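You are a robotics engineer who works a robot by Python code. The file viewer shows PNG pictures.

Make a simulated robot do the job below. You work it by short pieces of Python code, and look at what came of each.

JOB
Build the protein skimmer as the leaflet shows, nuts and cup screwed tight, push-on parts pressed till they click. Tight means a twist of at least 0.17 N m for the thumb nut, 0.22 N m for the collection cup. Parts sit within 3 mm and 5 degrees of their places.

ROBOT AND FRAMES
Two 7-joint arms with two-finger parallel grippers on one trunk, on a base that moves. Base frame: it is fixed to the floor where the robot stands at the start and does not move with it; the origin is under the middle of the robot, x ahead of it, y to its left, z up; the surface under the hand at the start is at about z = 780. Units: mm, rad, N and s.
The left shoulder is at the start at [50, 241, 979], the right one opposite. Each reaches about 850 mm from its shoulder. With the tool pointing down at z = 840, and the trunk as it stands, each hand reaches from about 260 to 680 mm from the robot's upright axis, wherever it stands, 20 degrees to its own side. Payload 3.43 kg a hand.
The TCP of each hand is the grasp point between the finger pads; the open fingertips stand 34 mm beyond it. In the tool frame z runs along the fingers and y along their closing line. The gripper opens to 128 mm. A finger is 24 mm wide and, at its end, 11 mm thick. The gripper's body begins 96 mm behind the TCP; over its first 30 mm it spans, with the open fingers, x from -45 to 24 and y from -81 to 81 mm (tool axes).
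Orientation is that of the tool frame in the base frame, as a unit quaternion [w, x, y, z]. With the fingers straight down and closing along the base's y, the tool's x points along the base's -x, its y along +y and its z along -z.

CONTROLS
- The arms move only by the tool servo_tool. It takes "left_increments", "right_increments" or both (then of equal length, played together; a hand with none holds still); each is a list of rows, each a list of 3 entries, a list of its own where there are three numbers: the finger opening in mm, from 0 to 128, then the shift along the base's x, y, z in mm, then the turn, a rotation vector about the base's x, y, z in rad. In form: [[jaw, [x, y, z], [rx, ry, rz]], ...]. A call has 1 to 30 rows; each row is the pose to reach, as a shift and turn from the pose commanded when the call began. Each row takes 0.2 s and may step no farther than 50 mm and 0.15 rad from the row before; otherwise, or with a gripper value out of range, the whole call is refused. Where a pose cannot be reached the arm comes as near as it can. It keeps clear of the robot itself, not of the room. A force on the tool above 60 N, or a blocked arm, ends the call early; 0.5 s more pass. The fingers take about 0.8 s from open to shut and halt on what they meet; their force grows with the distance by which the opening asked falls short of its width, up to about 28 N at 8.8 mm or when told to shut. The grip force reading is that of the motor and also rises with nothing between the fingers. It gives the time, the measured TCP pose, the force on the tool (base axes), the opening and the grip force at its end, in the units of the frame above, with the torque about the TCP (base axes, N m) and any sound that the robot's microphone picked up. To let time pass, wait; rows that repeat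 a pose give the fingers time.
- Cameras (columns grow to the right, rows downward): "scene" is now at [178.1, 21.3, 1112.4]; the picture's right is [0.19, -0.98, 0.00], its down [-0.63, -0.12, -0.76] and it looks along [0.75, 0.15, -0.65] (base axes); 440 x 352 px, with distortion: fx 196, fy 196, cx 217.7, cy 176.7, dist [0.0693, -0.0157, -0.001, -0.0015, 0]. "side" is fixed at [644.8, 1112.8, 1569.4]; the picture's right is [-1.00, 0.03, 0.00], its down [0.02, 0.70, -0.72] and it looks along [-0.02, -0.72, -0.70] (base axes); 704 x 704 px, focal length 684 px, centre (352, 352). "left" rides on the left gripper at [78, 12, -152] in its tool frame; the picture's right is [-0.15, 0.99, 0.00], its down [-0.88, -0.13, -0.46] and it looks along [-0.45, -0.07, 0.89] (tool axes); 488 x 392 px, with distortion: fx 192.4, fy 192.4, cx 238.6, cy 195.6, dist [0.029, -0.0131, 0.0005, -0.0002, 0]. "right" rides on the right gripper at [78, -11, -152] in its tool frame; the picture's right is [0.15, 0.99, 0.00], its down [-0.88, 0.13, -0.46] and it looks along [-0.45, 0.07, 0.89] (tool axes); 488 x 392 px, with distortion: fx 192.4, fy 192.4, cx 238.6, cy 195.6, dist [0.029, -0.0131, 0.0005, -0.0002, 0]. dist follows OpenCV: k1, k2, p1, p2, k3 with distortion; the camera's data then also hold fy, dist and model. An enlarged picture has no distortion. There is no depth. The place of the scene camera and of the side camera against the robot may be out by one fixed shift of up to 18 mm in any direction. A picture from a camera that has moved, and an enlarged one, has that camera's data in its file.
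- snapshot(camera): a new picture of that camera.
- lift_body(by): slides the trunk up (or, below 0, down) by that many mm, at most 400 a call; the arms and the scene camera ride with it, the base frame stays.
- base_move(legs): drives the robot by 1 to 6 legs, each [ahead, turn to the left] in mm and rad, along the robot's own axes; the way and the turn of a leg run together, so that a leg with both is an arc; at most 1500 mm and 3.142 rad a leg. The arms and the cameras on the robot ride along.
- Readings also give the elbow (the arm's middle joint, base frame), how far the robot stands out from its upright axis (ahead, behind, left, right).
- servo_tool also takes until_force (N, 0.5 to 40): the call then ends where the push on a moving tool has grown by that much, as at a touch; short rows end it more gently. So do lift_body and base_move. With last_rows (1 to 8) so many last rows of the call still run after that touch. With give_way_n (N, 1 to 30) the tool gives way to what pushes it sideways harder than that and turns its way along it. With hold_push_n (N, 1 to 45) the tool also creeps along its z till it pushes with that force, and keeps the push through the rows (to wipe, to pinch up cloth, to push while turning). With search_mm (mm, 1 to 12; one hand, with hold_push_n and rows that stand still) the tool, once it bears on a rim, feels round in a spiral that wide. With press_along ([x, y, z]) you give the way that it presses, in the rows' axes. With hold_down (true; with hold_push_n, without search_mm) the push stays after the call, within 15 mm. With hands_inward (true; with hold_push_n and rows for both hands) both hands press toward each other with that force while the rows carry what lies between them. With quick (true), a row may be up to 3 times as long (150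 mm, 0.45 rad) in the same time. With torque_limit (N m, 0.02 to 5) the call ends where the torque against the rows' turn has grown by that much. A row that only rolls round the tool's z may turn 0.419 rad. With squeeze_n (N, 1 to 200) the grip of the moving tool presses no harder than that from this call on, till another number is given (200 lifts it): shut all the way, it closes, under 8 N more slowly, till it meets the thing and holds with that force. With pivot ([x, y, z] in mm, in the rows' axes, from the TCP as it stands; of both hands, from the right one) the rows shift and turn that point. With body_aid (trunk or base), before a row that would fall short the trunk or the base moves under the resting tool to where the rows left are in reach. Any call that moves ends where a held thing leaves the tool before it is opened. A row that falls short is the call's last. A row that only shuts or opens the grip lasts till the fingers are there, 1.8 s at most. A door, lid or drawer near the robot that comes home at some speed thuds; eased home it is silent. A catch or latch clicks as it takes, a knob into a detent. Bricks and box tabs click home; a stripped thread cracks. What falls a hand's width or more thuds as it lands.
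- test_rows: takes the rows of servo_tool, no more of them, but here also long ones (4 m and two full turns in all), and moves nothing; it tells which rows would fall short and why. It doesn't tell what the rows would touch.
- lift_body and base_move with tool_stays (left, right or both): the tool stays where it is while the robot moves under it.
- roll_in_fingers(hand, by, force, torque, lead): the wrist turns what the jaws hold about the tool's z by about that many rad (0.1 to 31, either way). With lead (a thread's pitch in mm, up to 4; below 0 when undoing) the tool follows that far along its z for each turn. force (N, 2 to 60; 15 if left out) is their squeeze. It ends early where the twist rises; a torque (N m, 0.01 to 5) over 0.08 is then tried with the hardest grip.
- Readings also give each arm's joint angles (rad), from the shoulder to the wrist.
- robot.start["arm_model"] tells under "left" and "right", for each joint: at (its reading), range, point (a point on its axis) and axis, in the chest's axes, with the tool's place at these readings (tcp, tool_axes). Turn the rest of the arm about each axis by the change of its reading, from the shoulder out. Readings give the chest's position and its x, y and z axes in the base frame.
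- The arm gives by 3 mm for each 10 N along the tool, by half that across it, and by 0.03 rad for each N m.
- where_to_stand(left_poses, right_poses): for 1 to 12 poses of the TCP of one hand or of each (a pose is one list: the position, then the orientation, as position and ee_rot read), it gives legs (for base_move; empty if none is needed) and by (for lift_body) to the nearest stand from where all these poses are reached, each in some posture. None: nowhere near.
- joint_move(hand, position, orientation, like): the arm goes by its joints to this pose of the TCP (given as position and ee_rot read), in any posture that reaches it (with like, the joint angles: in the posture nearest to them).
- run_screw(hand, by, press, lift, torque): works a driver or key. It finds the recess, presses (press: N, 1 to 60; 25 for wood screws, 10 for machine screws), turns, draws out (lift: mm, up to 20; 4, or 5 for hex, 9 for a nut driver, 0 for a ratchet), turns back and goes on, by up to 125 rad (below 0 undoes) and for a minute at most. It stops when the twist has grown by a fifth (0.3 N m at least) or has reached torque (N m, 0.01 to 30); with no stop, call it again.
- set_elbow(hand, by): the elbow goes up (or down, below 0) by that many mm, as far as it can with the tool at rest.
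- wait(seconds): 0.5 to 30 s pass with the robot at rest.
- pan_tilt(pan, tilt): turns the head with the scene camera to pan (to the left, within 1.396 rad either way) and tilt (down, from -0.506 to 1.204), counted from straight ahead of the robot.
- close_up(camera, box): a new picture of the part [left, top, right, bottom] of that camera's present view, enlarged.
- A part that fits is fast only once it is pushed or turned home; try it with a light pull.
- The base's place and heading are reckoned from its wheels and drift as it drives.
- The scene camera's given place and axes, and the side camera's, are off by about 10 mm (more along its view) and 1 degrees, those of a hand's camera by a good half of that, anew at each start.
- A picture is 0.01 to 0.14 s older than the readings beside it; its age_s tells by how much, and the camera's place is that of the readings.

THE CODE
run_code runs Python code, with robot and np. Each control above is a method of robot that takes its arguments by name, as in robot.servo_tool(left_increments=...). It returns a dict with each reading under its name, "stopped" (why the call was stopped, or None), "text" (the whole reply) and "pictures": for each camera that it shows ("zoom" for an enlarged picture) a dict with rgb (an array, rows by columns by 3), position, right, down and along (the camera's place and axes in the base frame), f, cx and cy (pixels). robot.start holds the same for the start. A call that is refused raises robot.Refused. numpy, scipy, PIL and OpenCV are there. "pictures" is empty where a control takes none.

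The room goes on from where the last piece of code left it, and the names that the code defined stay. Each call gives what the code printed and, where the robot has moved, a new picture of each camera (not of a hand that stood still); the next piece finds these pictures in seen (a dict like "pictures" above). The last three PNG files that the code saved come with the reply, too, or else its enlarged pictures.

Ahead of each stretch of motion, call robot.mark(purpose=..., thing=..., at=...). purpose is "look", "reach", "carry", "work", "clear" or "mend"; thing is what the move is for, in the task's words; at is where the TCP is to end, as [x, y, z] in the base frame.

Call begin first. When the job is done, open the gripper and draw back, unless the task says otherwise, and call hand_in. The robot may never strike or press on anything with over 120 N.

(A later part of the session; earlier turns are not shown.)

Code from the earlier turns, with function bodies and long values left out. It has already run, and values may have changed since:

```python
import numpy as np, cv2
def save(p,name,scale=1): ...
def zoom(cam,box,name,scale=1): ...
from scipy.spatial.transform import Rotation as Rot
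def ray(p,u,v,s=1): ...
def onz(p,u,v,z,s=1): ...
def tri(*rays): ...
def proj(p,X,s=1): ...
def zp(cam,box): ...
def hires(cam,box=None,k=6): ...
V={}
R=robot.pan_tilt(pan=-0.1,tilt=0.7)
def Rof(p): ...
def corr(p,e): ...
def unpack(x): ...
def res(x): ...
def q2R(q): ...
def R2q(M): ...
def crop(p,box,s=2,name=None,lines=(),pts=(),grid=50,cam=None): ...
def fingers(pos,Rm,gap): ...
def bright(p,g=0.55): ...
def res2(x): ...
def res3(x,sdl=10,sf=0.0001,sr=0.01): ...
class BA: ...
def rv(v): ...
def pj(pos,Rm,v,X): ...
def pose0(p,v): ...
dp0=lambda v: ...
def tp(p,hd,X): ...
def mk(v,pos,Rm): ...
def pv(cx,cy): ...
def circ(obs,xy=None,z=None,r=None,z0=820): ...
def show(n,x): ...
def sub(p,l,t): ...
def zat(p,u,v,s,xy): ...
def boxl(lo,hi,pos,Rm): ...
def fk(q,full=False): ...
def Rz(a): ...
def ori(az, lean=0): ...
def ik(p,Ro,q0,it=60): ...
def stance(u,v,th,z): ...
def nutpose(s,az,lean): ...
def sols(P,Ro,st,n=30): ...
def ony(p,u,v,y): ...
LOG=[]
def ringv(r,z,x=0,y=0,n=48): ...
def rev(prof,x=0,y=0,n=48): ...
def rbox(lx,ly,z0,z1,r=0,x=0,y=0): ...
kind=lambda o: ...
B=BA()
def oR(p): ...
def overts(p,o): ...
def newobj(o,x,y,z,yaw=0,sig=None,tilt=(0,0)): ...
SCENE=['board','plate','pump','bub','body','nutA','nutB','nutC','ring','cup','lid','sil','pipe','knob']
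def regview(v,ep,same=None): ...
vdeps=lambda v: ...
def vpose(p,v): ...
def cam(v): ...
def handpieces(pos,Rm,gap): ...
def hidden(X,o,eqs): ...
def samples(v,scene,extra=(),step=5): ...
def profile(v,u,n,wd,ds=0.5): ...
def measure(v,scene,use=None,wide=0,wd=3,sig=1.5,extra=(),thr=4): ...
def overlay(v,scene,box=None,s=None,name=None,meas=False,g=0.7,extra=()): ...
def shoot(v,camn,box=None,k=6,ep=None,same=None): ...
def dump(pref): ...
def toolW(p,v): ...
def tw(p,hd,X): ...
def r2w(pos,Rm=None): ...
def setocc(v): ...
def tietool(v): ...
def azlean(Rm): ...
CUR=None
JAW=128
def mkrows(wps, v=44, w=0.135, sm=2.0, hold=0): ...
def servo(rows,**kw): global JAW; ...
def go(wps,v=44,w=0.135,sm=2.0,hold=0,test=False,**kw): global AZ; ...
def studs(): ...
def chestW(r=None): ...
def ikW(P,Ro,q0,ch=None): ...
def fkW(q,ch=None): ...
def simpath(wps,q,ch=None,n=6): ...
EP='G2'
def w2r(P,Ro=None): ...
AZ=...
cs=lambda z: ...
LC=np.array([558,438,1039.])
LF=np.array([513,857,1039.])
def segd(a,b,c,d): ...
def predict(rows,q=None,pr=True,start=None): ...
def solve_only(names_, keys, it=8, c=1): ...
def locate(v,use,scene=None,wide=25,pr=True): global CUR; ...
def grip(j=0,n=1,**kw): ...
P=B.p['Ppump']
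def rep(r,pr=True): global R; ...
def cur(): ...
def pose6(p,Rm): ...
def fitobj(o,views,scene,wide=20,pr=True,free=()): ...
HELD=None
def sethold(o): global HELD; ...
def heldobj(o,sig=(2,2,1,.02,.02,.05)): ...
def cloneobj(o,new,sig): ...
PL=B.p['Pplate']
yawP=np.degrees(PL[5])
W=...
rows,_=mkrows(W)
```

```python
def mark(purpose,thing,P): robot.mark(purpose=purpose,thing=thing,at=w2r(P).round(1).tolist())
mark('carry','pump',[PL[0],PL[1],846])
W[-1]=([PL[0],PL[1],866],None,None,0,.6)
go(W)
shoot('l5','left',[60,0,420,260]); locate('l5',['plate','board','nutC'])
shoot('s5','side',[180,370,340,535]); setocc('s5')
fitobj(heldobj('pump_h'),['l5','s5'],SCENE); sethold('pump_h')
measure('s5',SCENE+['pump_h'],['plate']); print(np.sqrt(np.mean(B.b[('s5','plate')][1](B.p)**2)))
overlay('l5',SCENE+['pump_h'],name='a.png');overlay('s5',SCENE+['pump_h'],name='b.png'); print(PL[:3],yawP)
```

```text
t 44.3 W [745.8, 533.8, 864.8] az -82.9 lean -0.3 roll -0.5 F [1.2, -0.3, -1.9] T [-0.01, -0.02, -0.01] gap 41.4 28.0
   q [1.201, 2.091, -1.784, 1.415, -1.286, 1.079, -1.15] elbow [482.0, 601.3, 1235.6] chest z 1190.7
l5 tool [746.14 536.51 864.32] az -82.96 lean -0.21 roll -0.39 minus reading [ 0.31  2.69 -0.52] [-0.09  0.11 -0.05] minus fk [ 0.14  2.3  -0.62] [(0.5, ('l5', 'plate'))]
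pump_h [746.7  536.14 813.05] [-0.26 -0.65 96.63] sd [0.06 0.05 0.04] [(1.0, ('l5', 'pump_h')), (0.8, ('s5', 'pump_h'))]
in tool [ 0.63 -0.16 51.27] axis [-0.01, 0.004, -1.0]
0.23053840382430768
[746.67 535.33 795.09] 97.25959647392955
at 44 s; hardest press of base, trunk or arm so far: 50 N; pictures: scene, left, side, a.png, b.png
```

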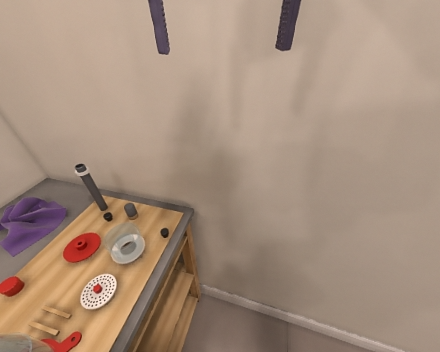

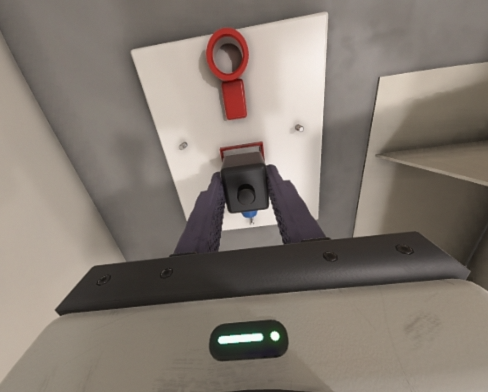

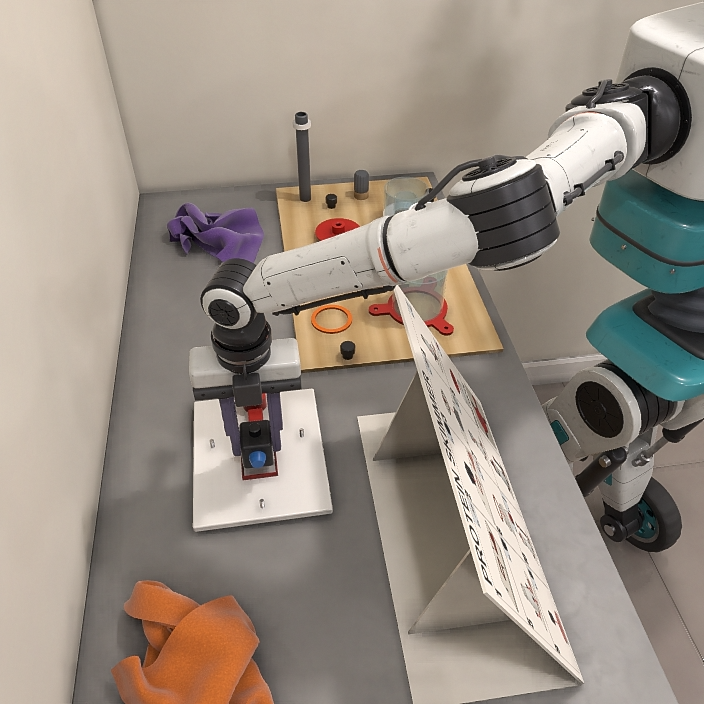

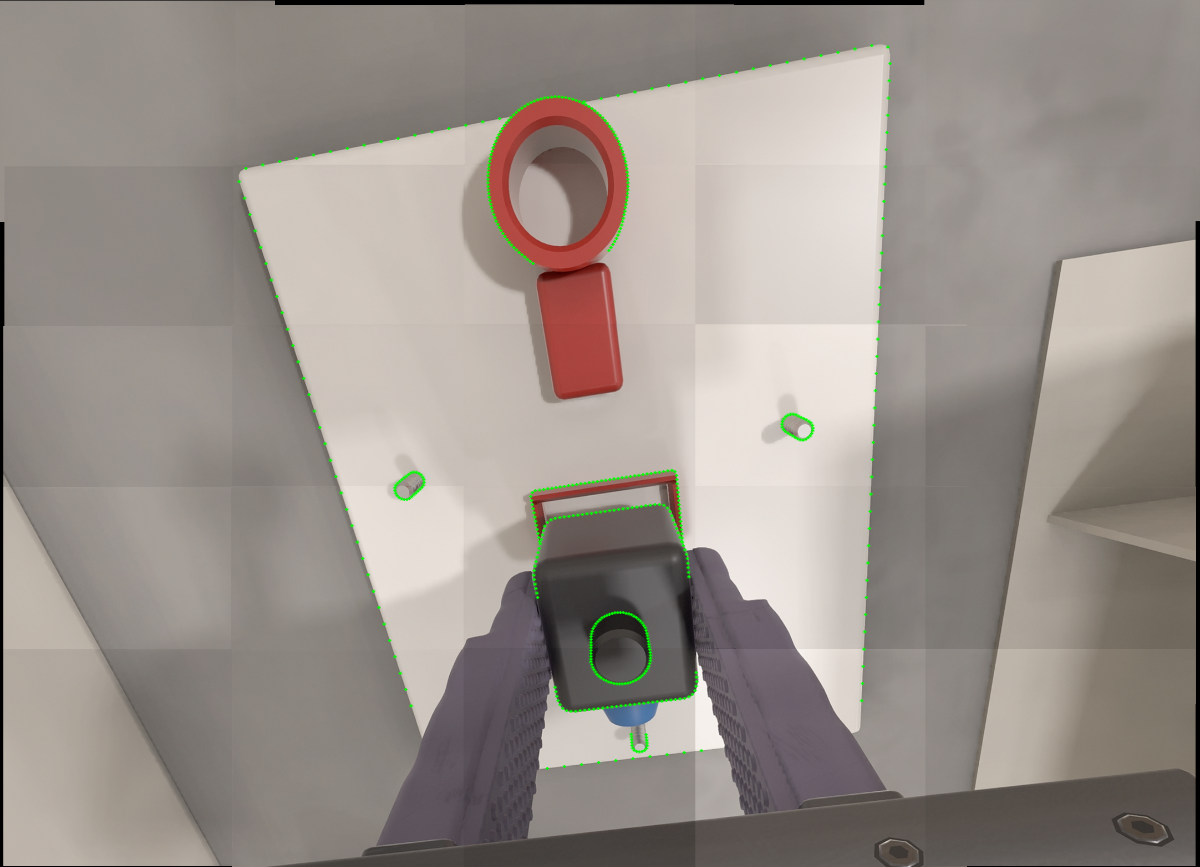

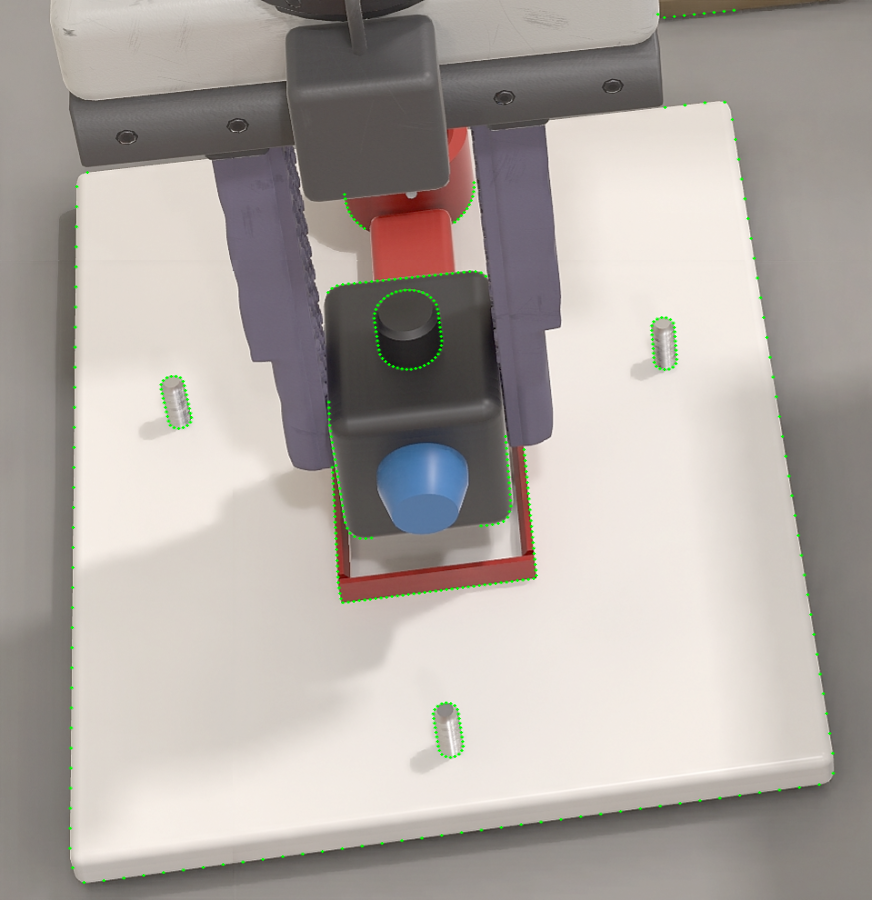

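```python
def seatrows(o,T,zs,yaw=None,tilt=True,jaw=None):
    # rows that bring the held thing's origin over T (x,y) upright, at the heights zs
    a,Rm=cur(); P=B.p['P'+o]; dR=Rz(0 if yaw is None else yaw-P[5])@(rv([P[3],P[4],0]).T if tilt else np.eye(3)); Rg=Rz(B.p[EP][3])
    r_=(Rg.T@Rot.from_matrix(dR).as_rotvec()).round(4).tolist()
    return [[JAW if jaw is None else jaw,(Rg.T@(np.array([T[0],T[1],z])-dR@(P[:3]-a)-a)).round(2).tolist(),r_] for z in zs]
mark('work','pump: press into its frame',[PL[0],PL[1],846])
rows=seatrows('pump_h',PL,PL[2]+np.array([14,10,7,4.5,2,0,-2,-4,-5,-5,-5]),PL[5]); print(rows[0],rows[-1])
servo(rows,until_force=30)
shoot('l6','left',[100,0,380,260]); locate('l6',['plate'])
shoot('s6','side',[200,400,317,517]); setocc('s6')
fitobj(heldobj('pump_h'),['l6','s6'],SCENE); sethold('pump_h')
overlay('s6',SCENE+['pump_h'],name='b.png')
```

```text
[0.0, [0.57, -1.03, -3.95], [0.0043, 0.0115, 0.011]] [0.0, [0.57, -1.03, -22.95], [0.0043, 0.0115, 0.011]]
t 46.7 W [747.0, 533.5, 847.5] az -82.3 lean -0.3 roll 0.1 F [-2.1, 0.7, 3.7] T [-0.03, -0.08, 0.02] gap 41.4 27.6
   q [1.239, 2.054, -1.854, 1.377, -1.278, 1.052, -1.154] elbow [483.6, 597.7, 1226.1] chest z 1190.0
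   >> left_mean force: [-1.39, 0.02, 4.18]
l6 tool [746.44 536.   846.  ] az -82.35 lean -0.20 roll 0.18 minus reading [-0.59  2.5  -1.54] [-0.14  0.03  0.  ] minus fk [0.19 2.2  0.37] [(0.5, ('l6', 'plate'))]
pump_h [747.01 535.54 794.81] [-0.31 -0.63 97.35] sd [0.08 0.1  0.05] [(1.1, ('l6', 'pump_h')), (0.9, ('s6', 'pump_h'))]
in tool [ 0.71 -0.67 51.19] axis [-0.01, 0.013, -1.0]
at 47 s; hardest press of base, trunk or arm so far: 50 N; pictures: scene, left, side, b.png
```

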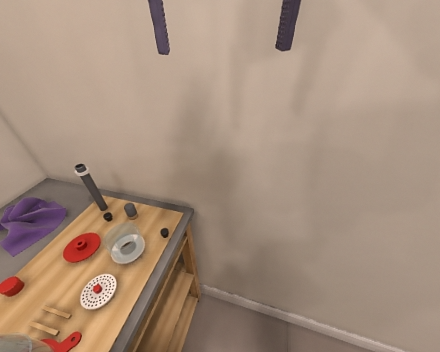

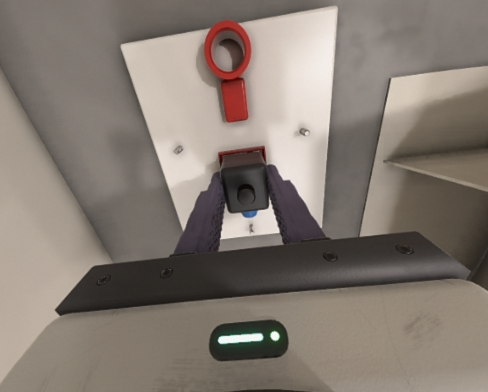

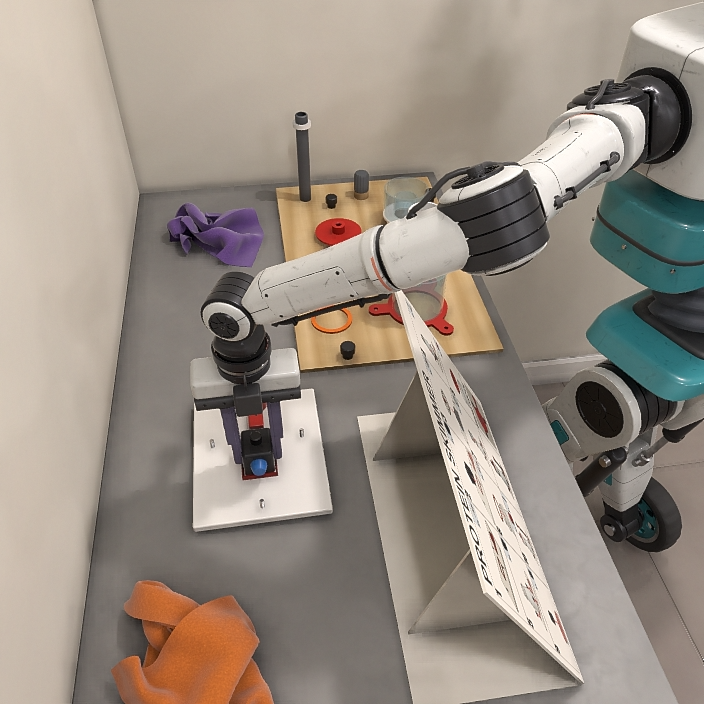

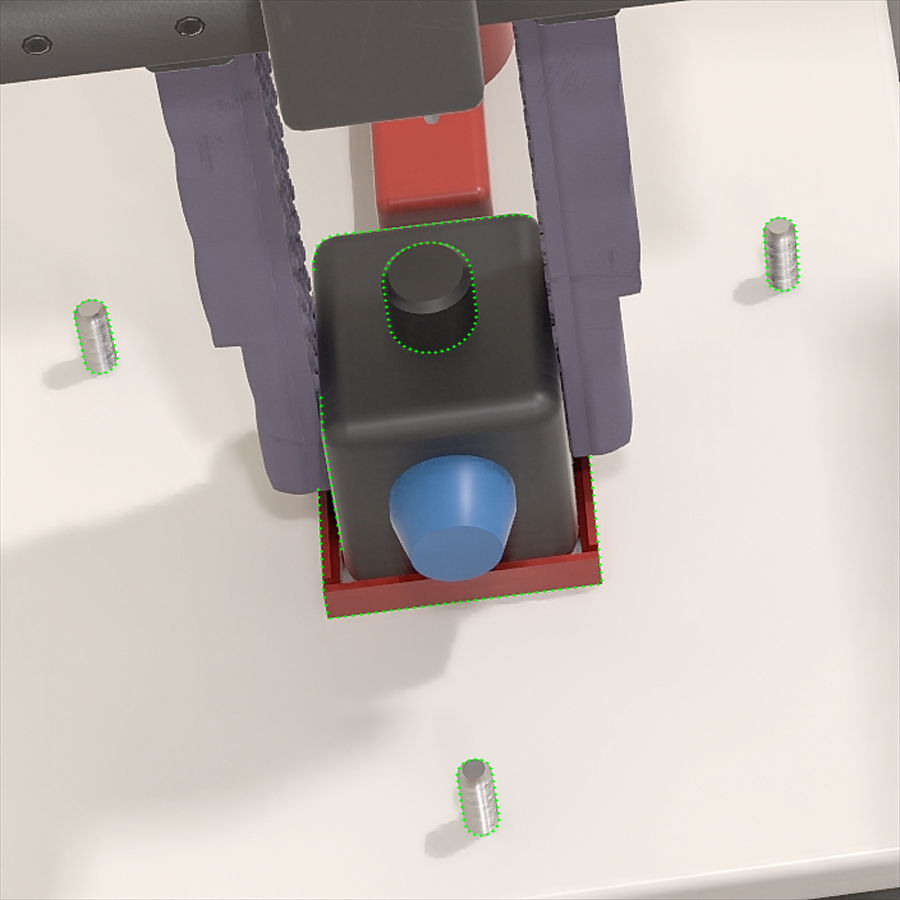

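```python
servo([[0,[0,0,0],[0,0,0]]]*7,hold_push_n=24)
```

```text
t 48.3 W [746.9, 533.5, 847.4] az -82.3 lean -0.3 roll 0.1 F [-0.2, 0.8, 22.9] T [-0.01, 0.06, -0.04] gap 41.4 27.5
   q [1.239, 2.049, -1.859, 1.37, -1.272, 1.047, -1.155] elbow [488.0, 593.9, 1226.2] chest z 1190.5
   >> left_mean force: [-0.56, 0.53, 18.72]
at 48 s; hardest press of base, trunk or arm so far: 50 N; pictures: scene, side
```

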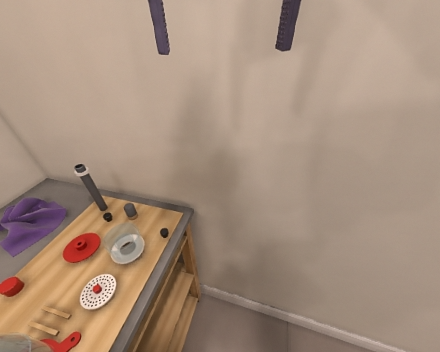

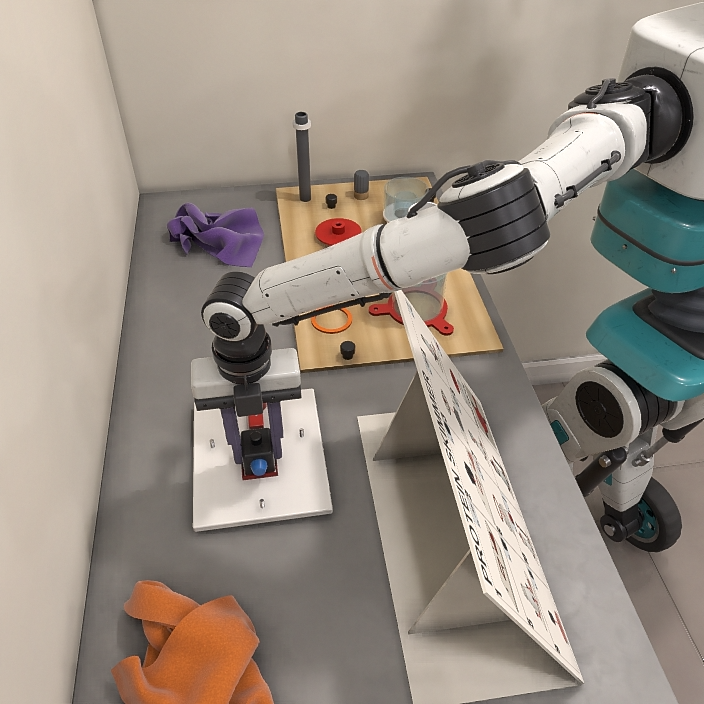

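```python
print(R.keys())
mark('clear','pump',[PL[0],PL[1],900])
servo([[0,[0,0,5],[0,0,0]],[0,[0,0,9],[0,0,0]]])
```

```text
dict_keys(['stopped', 'text', 't', 'left_position', 'left_ee_rot', 'left_ft_force', 'left_mean force', 'left_wrist_torque', 'left_finger_gap', 'left_finger_force', 'left_joint angles', 'left_elbow', 'right_position', 'right_ee_rot', 'right_ft_force', 'right_mean force', 'right_wrist_torque', 'right_finger_gap', 'right_finger_force', 'right_joint angles', 'right_elbow', "left joints allow a turn about the tool's z of", 'trunk travel left (down, up)', 'robot x, y, heading', 'stands out', 'chest position', 'chest axes', 'head pan, tilt', 'hardest press of base, trunk or arm so far', 'stops so far', 'pictures'])
t 49.0 W [746.8, 533.5, 847.5] az -82.4 lean -0.2 roll -0.0 F [1.4, -0.9, 1.7] T [-0.02, -0.15, 0.0] gap 41.4 28.4
   q [1.23, 2.058, -1.848, 1.384, -1.276, 1.047, -1.152] elbow [486.5, 595.6, 1225.4] chest z 1191.8
at 49 s; hardest press of base, trunk or arm so far: 50 N; pictures: scene, side
```

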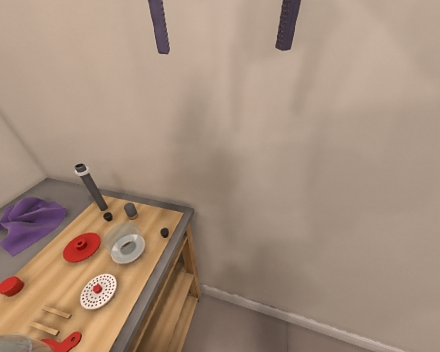

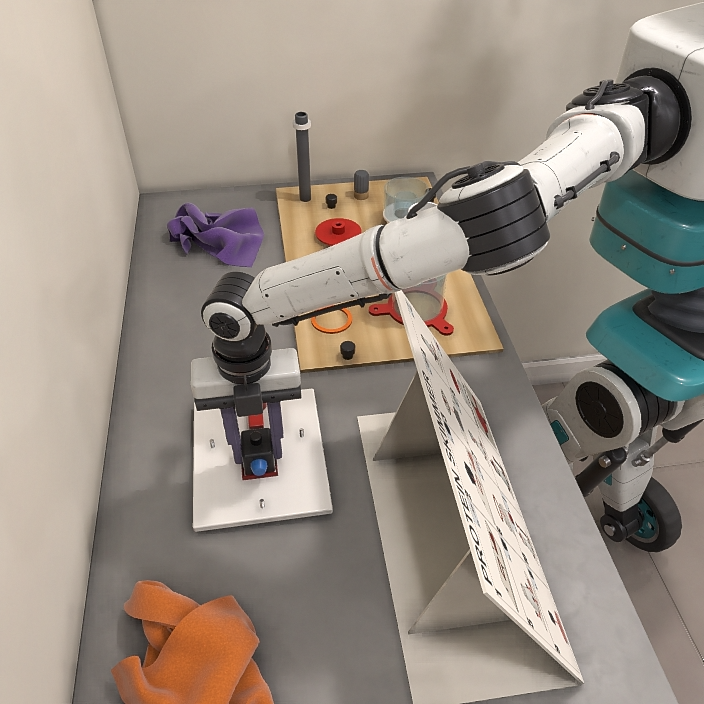

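```python
def safe_go(W,minc=112,pre=(),**kw):
    global AZ
    opt={k:kw.pop(k) for k in ('v','w','sm','hold') if k in kw}
    rows,k=mkrows(W,**opt); rows=list(pre)+rows; assert len(rows)<=30,len(rows)
    q=np.array(R['left_joint angles']); p0,R0=fkW(q)[:2]; Rg=Rz(B.p[EP][3]); last=np.zeros(6); worst=1e9; emax=0
    for j,d,r_ in rows:
        nw=np.r_[d,r_]
        for t in (.34,.67,1):
            x=last+(nw-last)*t; q,e=ikW(p0+Rg@x[:3],rv(Rg@x[3:])@R0,q)
        last=nw; pts=fkW(q)[2]; worst=min(worst,segd(pts[1],pts[3],LC,LF),segd(pts[3],pts[4],LC,LF),segd(pts[4],pts[5],LC,LF)+18); emax=max(emax,e)
    t=robot.test_rows(left_increments=rows)['text']; print(len(rows),'rows; leaflet distance %.0f'%worst,'ik %.1f'%emax,'pred q',q,t)
    assert worst>=minc and 'every row is in reach' in t
    r=servo(rows,**kw); AZ=k[3]; return r
def release(j): return grip(j,1)
release(58)
Pb=B.p['Pbub']; mark('reach','bubble plate',[Pb[0],Pb[1],843])
safe_go([([PL[0],PL[1],910],None,0,58,.7),([700,380,985],None,0,50),([560,90,985],265,0,42),([Pb[0]+4,Pb[1],925],262,0,40),([Pb[0],Pb[1],880],None,None,40,.6)])
shoot('l7','left',[60,0,440,260]); locate('l7',SCENE); overlay('l7',SCENE,name='a.png')
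shoot('s7','side',[180,370,340,535]); setocc('s7')
fitobj(cloneobj('pump_h','pump_f',[2,2,1,.01,.01,.05]),['s7'],SCENE); overlay('s7',SCENE+['pump_f'],name='b.png')
```

```text
t 50.2 W [746.5, 533.7, 847.8] az -82.4 lean -0.2 roll -0.0 F [0.0, 0.5, -0.3] T [0.01, 0.0, 0.0] gap 57.7 0.0
   q [1.23, 2.059, -1.848, 1.384, -1.274, 1.047, -1.155] elbow [486.5, 595.6, 1225.4] chest z 1192.2
   >> left_mean force: [0.12, -0.08, -0.93]
20 rows; leaflet distance 130 ik 0.3 pred q [ 0.97  0.98 -1.11  2.04 -1.88  1.66  0.32] every row is in reach
t 54.6 W [480.3, 47.5, 877.5] az 262.3 lean -0.2 roll 0.6 F [1.1, 0.9, -0.7] T [0.02, 0.01, 0.0] gap 41.6 0.1
   q [0.972, 0.981, -1.114, 2.033, -1.873, 1.66, 0.321] elbow [598.1, 336.5, 1092.8] chest z 1191.8
l7 tool [479.49  49.11 876.78] az 262.28 lean -0.11 roll 0.48 minus reading [-0.81  1.62 -0.76] [-0.11 -0.08 -0.05] minus fk [-0.46  1.89 -2.06] [(0.8, ('l7', 'knob')), (0.7, ('l7', 'board')), (0.5, ('l7', 'body')), (0.5, ('l7', 'cup'))]
pump_f [745.67 537.26 796.81] [-0.11  0.25 95.98] sd [0.16 0.71 0.83] [(0.8, ('s7', 'pump_f'))]
at 55 s; hardest press of base, trunk or arm so far: 50 N; pictures: scene, left, side, a.png, b.png
```

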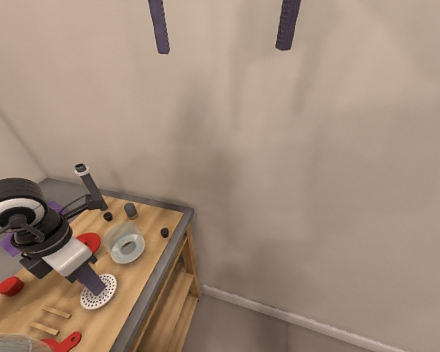

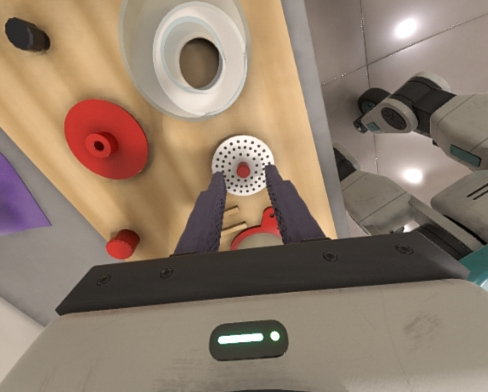

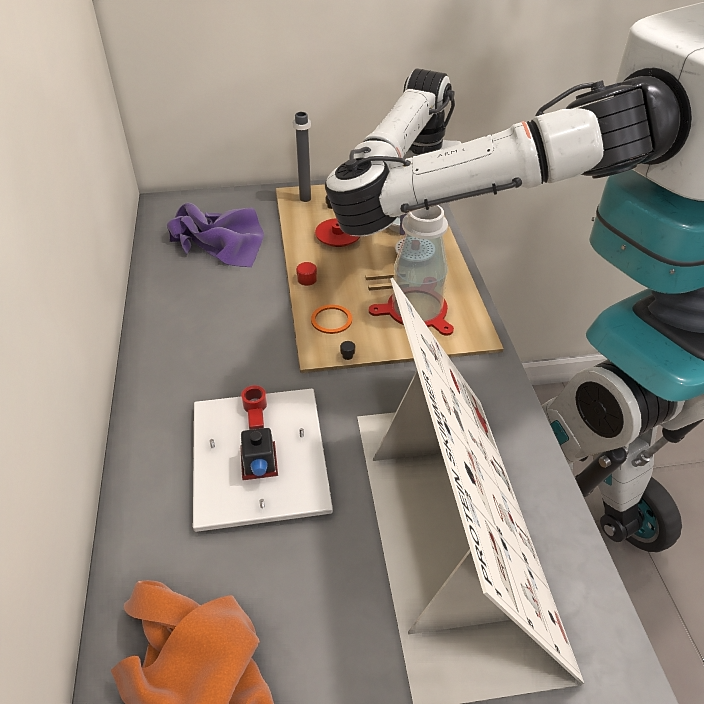

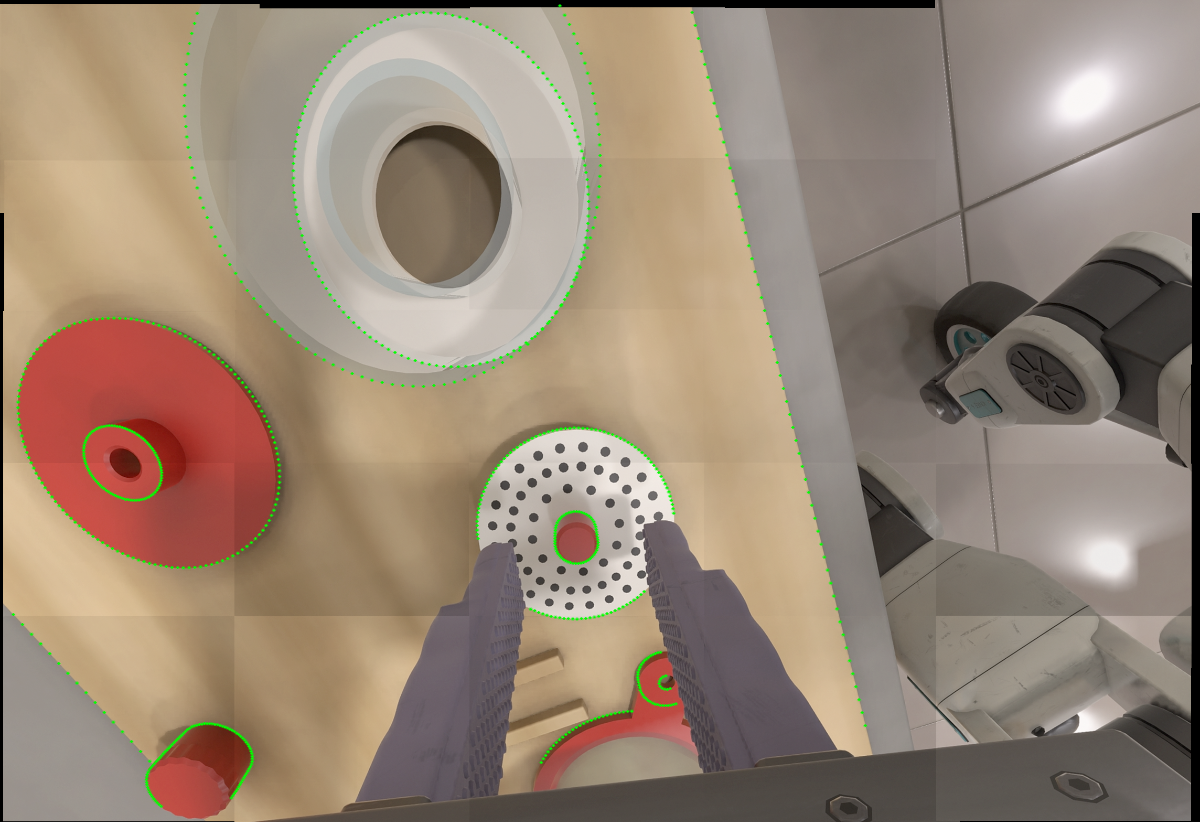

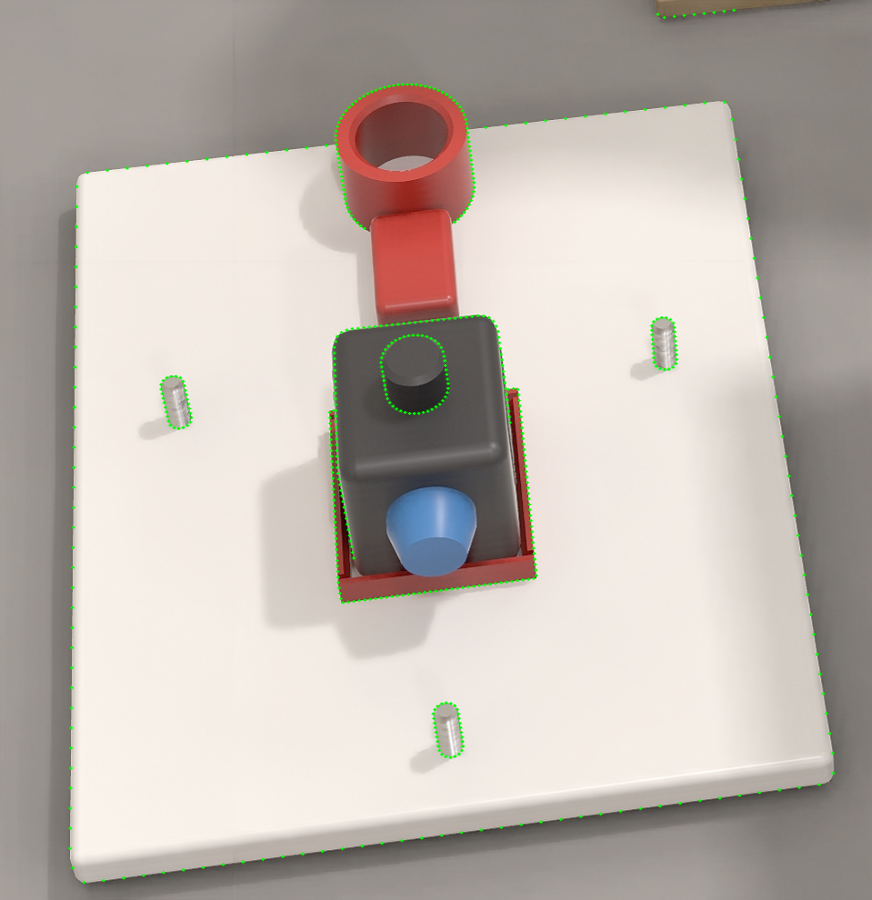

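```python
P=B.p['Ppump_f']; newobj('pump_f',P[0],P[1]-1.5,PL[2],P[5],[3,3,.05,1e-3,1e-3,.05]); fitobj('pump_f',['s7'],SCENE); SCENE.append('pump_f')
go([([Pb[0],Pb[1],865],None,0,36),([Pb[0],Pb[1],843],None,None,32)],v=15)
grip(0,2)
SCENE.remove('bub')
shoot('l8','left',[60,0,400,260]); locate('l8',SCENE)
fitobj(cloneobj('bub','bub_g',[3,3,.3,.02,.02,1e-4]),['l8'],SCENE); sethold('bub_g'); overlay('l8',SCENE+['bub_g'],'bub_g',name='a.png')
```

```text
pump_f [746.06 535.98 795.1 ] [-0.    0.03 95.82] sd [0.05 0.08 0.05] [(0.9, ('s7', 'pump_f'))]
t 55.9 W [481.8, 48.1, 843.9] az 262.2 lean 0.0 roll 0.0 F [0.3, -0.1, 0.2] T [0.02, 0.0, 0.01] gap 32.6 0.1
   q [0.911, 0.976, -1.15, 2.009, -1.95, 1.588, 0.307] elbow [595.8, 341.4, 1081.5] chest z 1191.8
t 56.9 W [481.9, 48.2, 843.9] az 262.2 lean 0.0 roll 0.0 F [-0.6, -0.6, -0.7] T [-0.01, 0.01, 0.01] gap 14.6 27.8
   q [0.911, 0.977, -1.15, 2.009, -1.95, 1.588, 0.307] elbow [595.8, 341.4, 1081.5] chest z 1191.8
   >> left_mean force: [-0.11, 0.18, 0.2]
l8 tool [480.61  50.6  843.07] az 262.22 lean 0.13 roll -0.08 minus reading [-1.3   2.44 -0.87] [-0.14 -0.06 -0.02] minus fk [-0.1   1.61 -2.15] [(0.9, ('l8', 'knob')), (0.6, ('l8', 'cup')), (0.5, ('l8', 'board')), (0.5, ('l8', 'lid'))]
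bub_g [480.41  48.35 788.53] [-0.15 -0.12  0.  ] sd [0.09 0.08 0.12] [(0.4, ('l8', 'bub_g'))]
in tool [ 2.13 -0.03 54.55] axis [-0.0, 0.001, -1.0]
at 57 s; hardest press of base, trunk or arm so far: 50 N; pictures: scene, left, side, a.png
```

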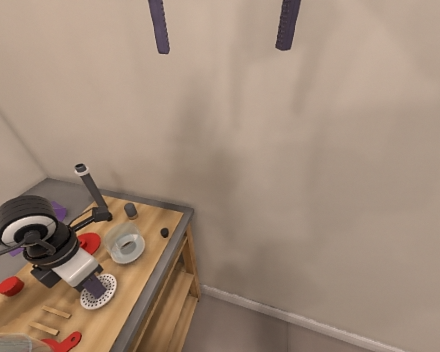

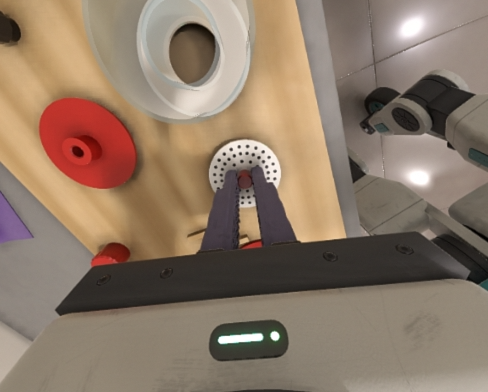

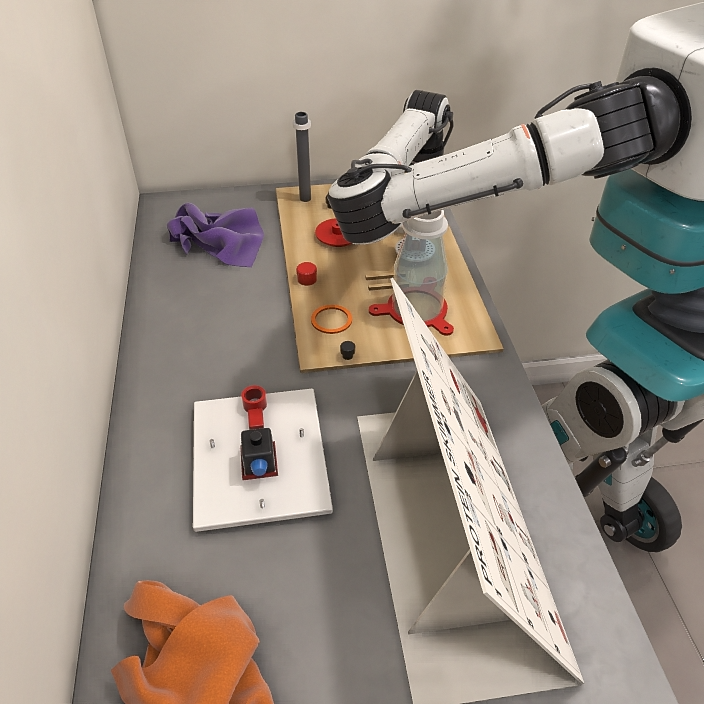

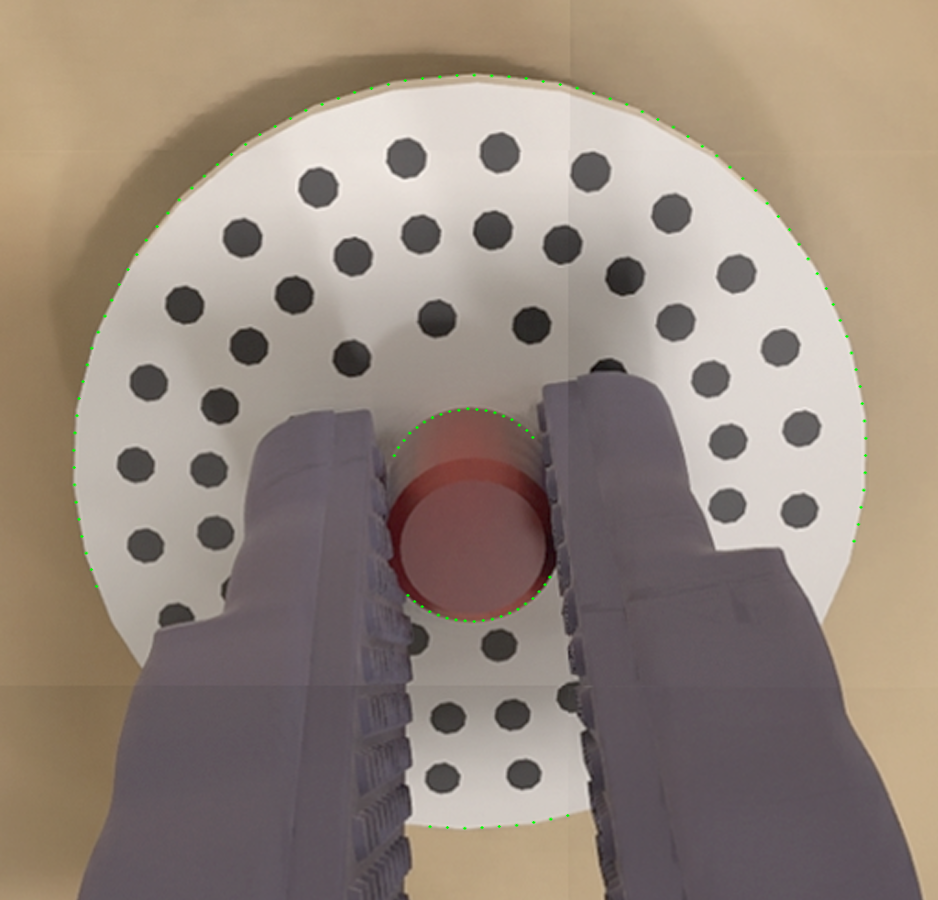

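```python
Pp=B.p['Ppump_f']
def tcpfor(T,az,lean=0): return np.array(T,float)-ori(az,lean)@HELD[0]
T=tcpfor([Pp[0],Pp[1],866],275); mark('carry','bubble plate',T-[0,0,22])
safe_go([([482,50,905],None,0,0,.7),([600,85,975],265,0,0),([700,350,995],272,0,0),(T+[0,-8,35],275,0,0),(T,None,None,0,.5)],hold=1)
shoot('l9','left',[100,0,400,260]); locate('l9',['plate','board','nutC'],SCENE+[heldobj('bub_h')])
shoot('s9','side',[180,370,340,535]); setocc('s9')
fitobj(heldobj('bub_h'),['l9','s9'],SCENE); sethold('bub_h')
overlay('l9',SCENE+['bub_h'],name='a.png');overlay('s9',SCENE+['bub_h'],name='b.png'); print(Pp[:3])
```

```text
21 rows; leaflet distance 123 ik 0.3 pred q [ 1.17  2.16 -1.61  1.44 -1.29  1.24 -1.2 ] every row is in reach
t 61.6 W [746.3, 534.6, 921.4] az -85.2 lean -0.6 roll -0.0 F [0.0, 0.0, -0.5] T [0.01, 0.02, 0.01] gap 14.6 28.3
   q [1.178, 2.152, -1.609, 1.442, -1.309, 1.241, -1.18] elbow [465.1, 606.8, 1248.8] chest z 1190.7
l9 tool [747.05 537.14 920.37] az -85.17 lean -0.51 roll -0.10 minus reading [ 0.71  2.53 -1.07] [-0.14 -0.07  0.01] minus fk [-0.63  3.54 -0.56] [(0.4, ('l9', 'plate'))]
bub_h [747.28 535.49 865.92] [ 0.6   0.04 12.6 ] sd [0.07 0.05 0.04] [(0.4, ('l9', 'bub_h')), (0.3, ('s9', 'bub_h'))]
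in tool [ 2.15  0.   54.44] axis [0.002, -0.001, -1.0]
[746.06 535.98 795.1 ]
at 62 s; hardest press of base, trunk or arm so far: 50 N; pictures: scene, left, side, a.png, b.png
```

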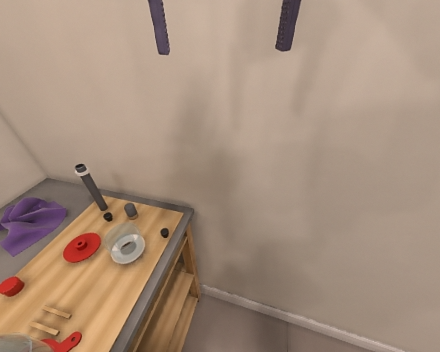

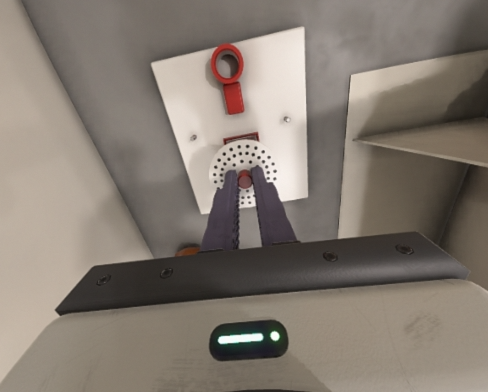

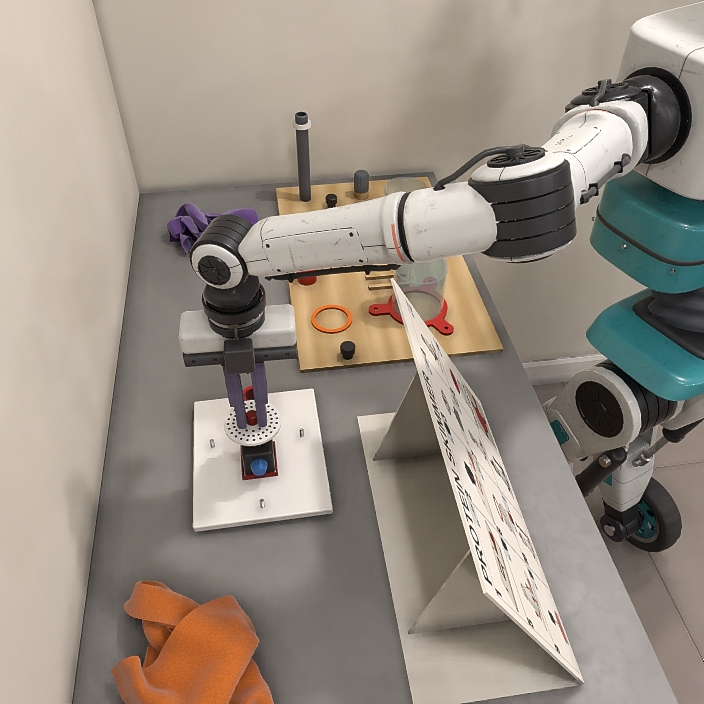

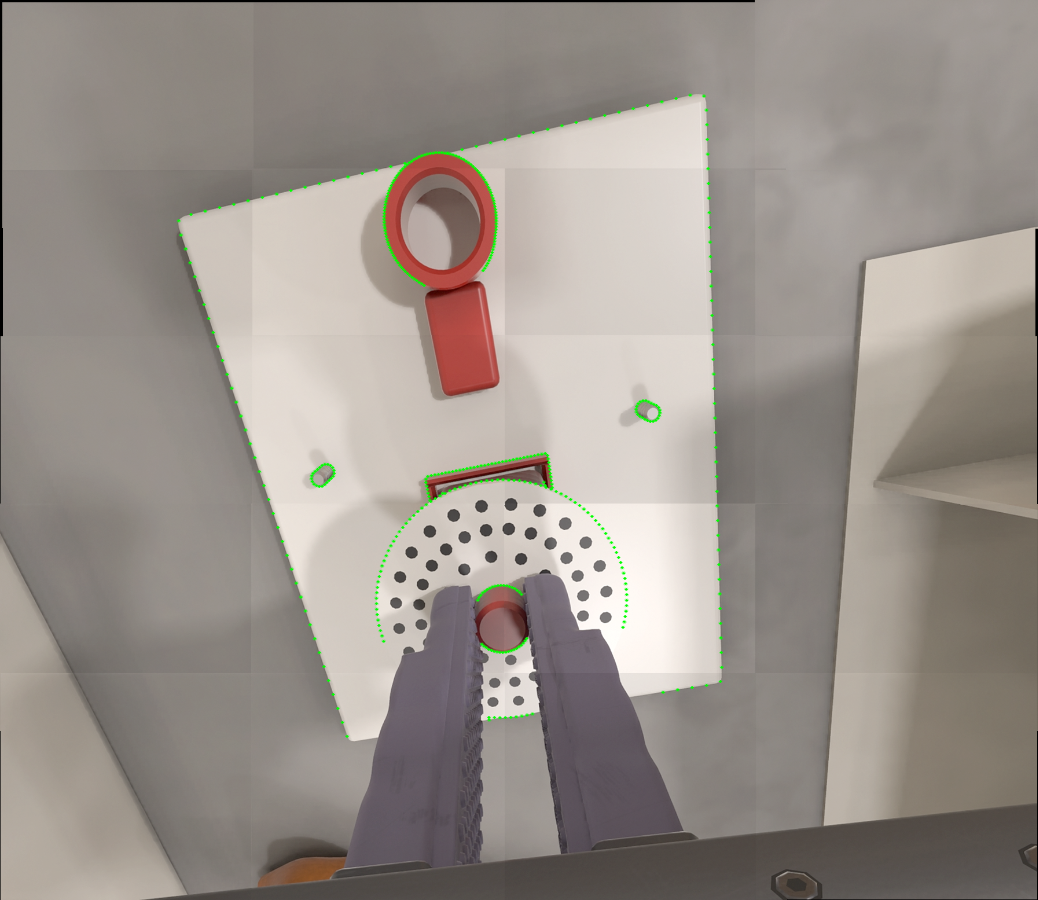

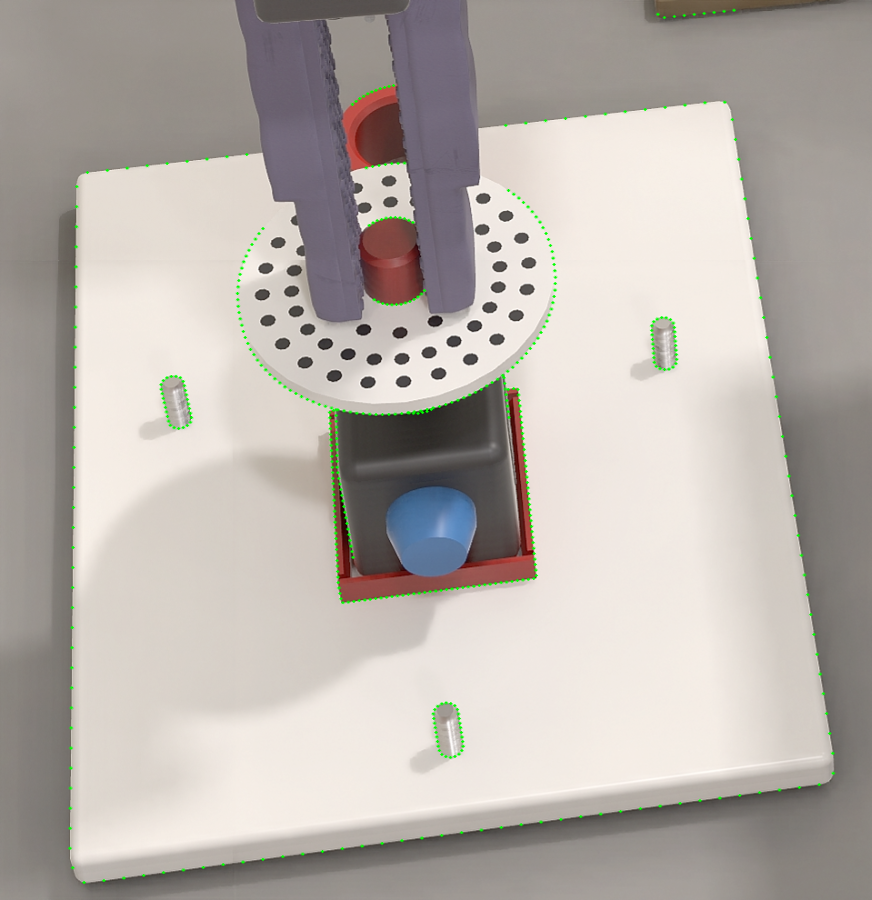

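```python
mark('work','bubble plate: push onto the pump outlet',T-[0,0,23])
rows=seatrows('bub_h',[746.2,535.8],[863,860,857.5,855,852,849,846,843,841,840,840])
servo(rows,until_force=15)
NV=10
def look(o,lbox=(100,0,400,260),sbox=(180,370,340,535),use=('plate',),show=True,sig=(2,2,1,.02,.02,.05),free=(),wide=20):
    global NV
    NV+=1; l,s='l%d'%NV,'s%d'%NV
    shoot(l,'left',lbox); locate(l,list(use),SCENE+[heldobj(o)]); vs=[l]
    if sbox is not None: shoot(s,'side',sbox); V[s]['occ']=V[l]['occ']; vs.append(s)
    fitobj(heldobj(o,sig),vs,SCENE,free=free,wide=wide); sethold(o)
    if show:
        overlay(l,SCENE+[o],name='a.png')
        if sbox is not None: overlay(s,SCENE+[o],name='b.png')
    return vs
look('bub_h',sbox=[200,385,317,502])
```

```text
t 63.9 W [745.5, 535.0, 898.3] az -85.1 lean 0.2 roll 0.0 F [0.7, -0.1, 6.9] T [0.08, 0.02, -0.01] gap 14.6 28.2
   q [1.199, 2.133, -1.689, 1.426, -1.292, 1.176, -1.199] elbow [471.6, 607.6, 1243.0] chest z 1191.4
   >> heard: snap
l11 tool [745.67 538.21 897.43] az -85.18 lean 0.19 roll -0.09 minus reading [ 0.22  3.18 -0.91] [-0.02 -0.1  -0.07] minus fk [ 0.19  2.66 -1.06] [(0.5, ('l11', 'plate'))]
bub_h [745.95 535.87 843.01] [-0.15 -0.02 12.6 ] sd [0.07 0.05 0.05] [(0.4, ('l11', 'bub_h')), (0.3, ('s11', 'bub_h'))]
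in tool [ 2.17  0.   54.43] axis [0.001, -0.001, -1.0]
at 64 s; hardest press of base, trunk or arm so far: 50 N; pictures: scene, left, side, a.png, b.png
```

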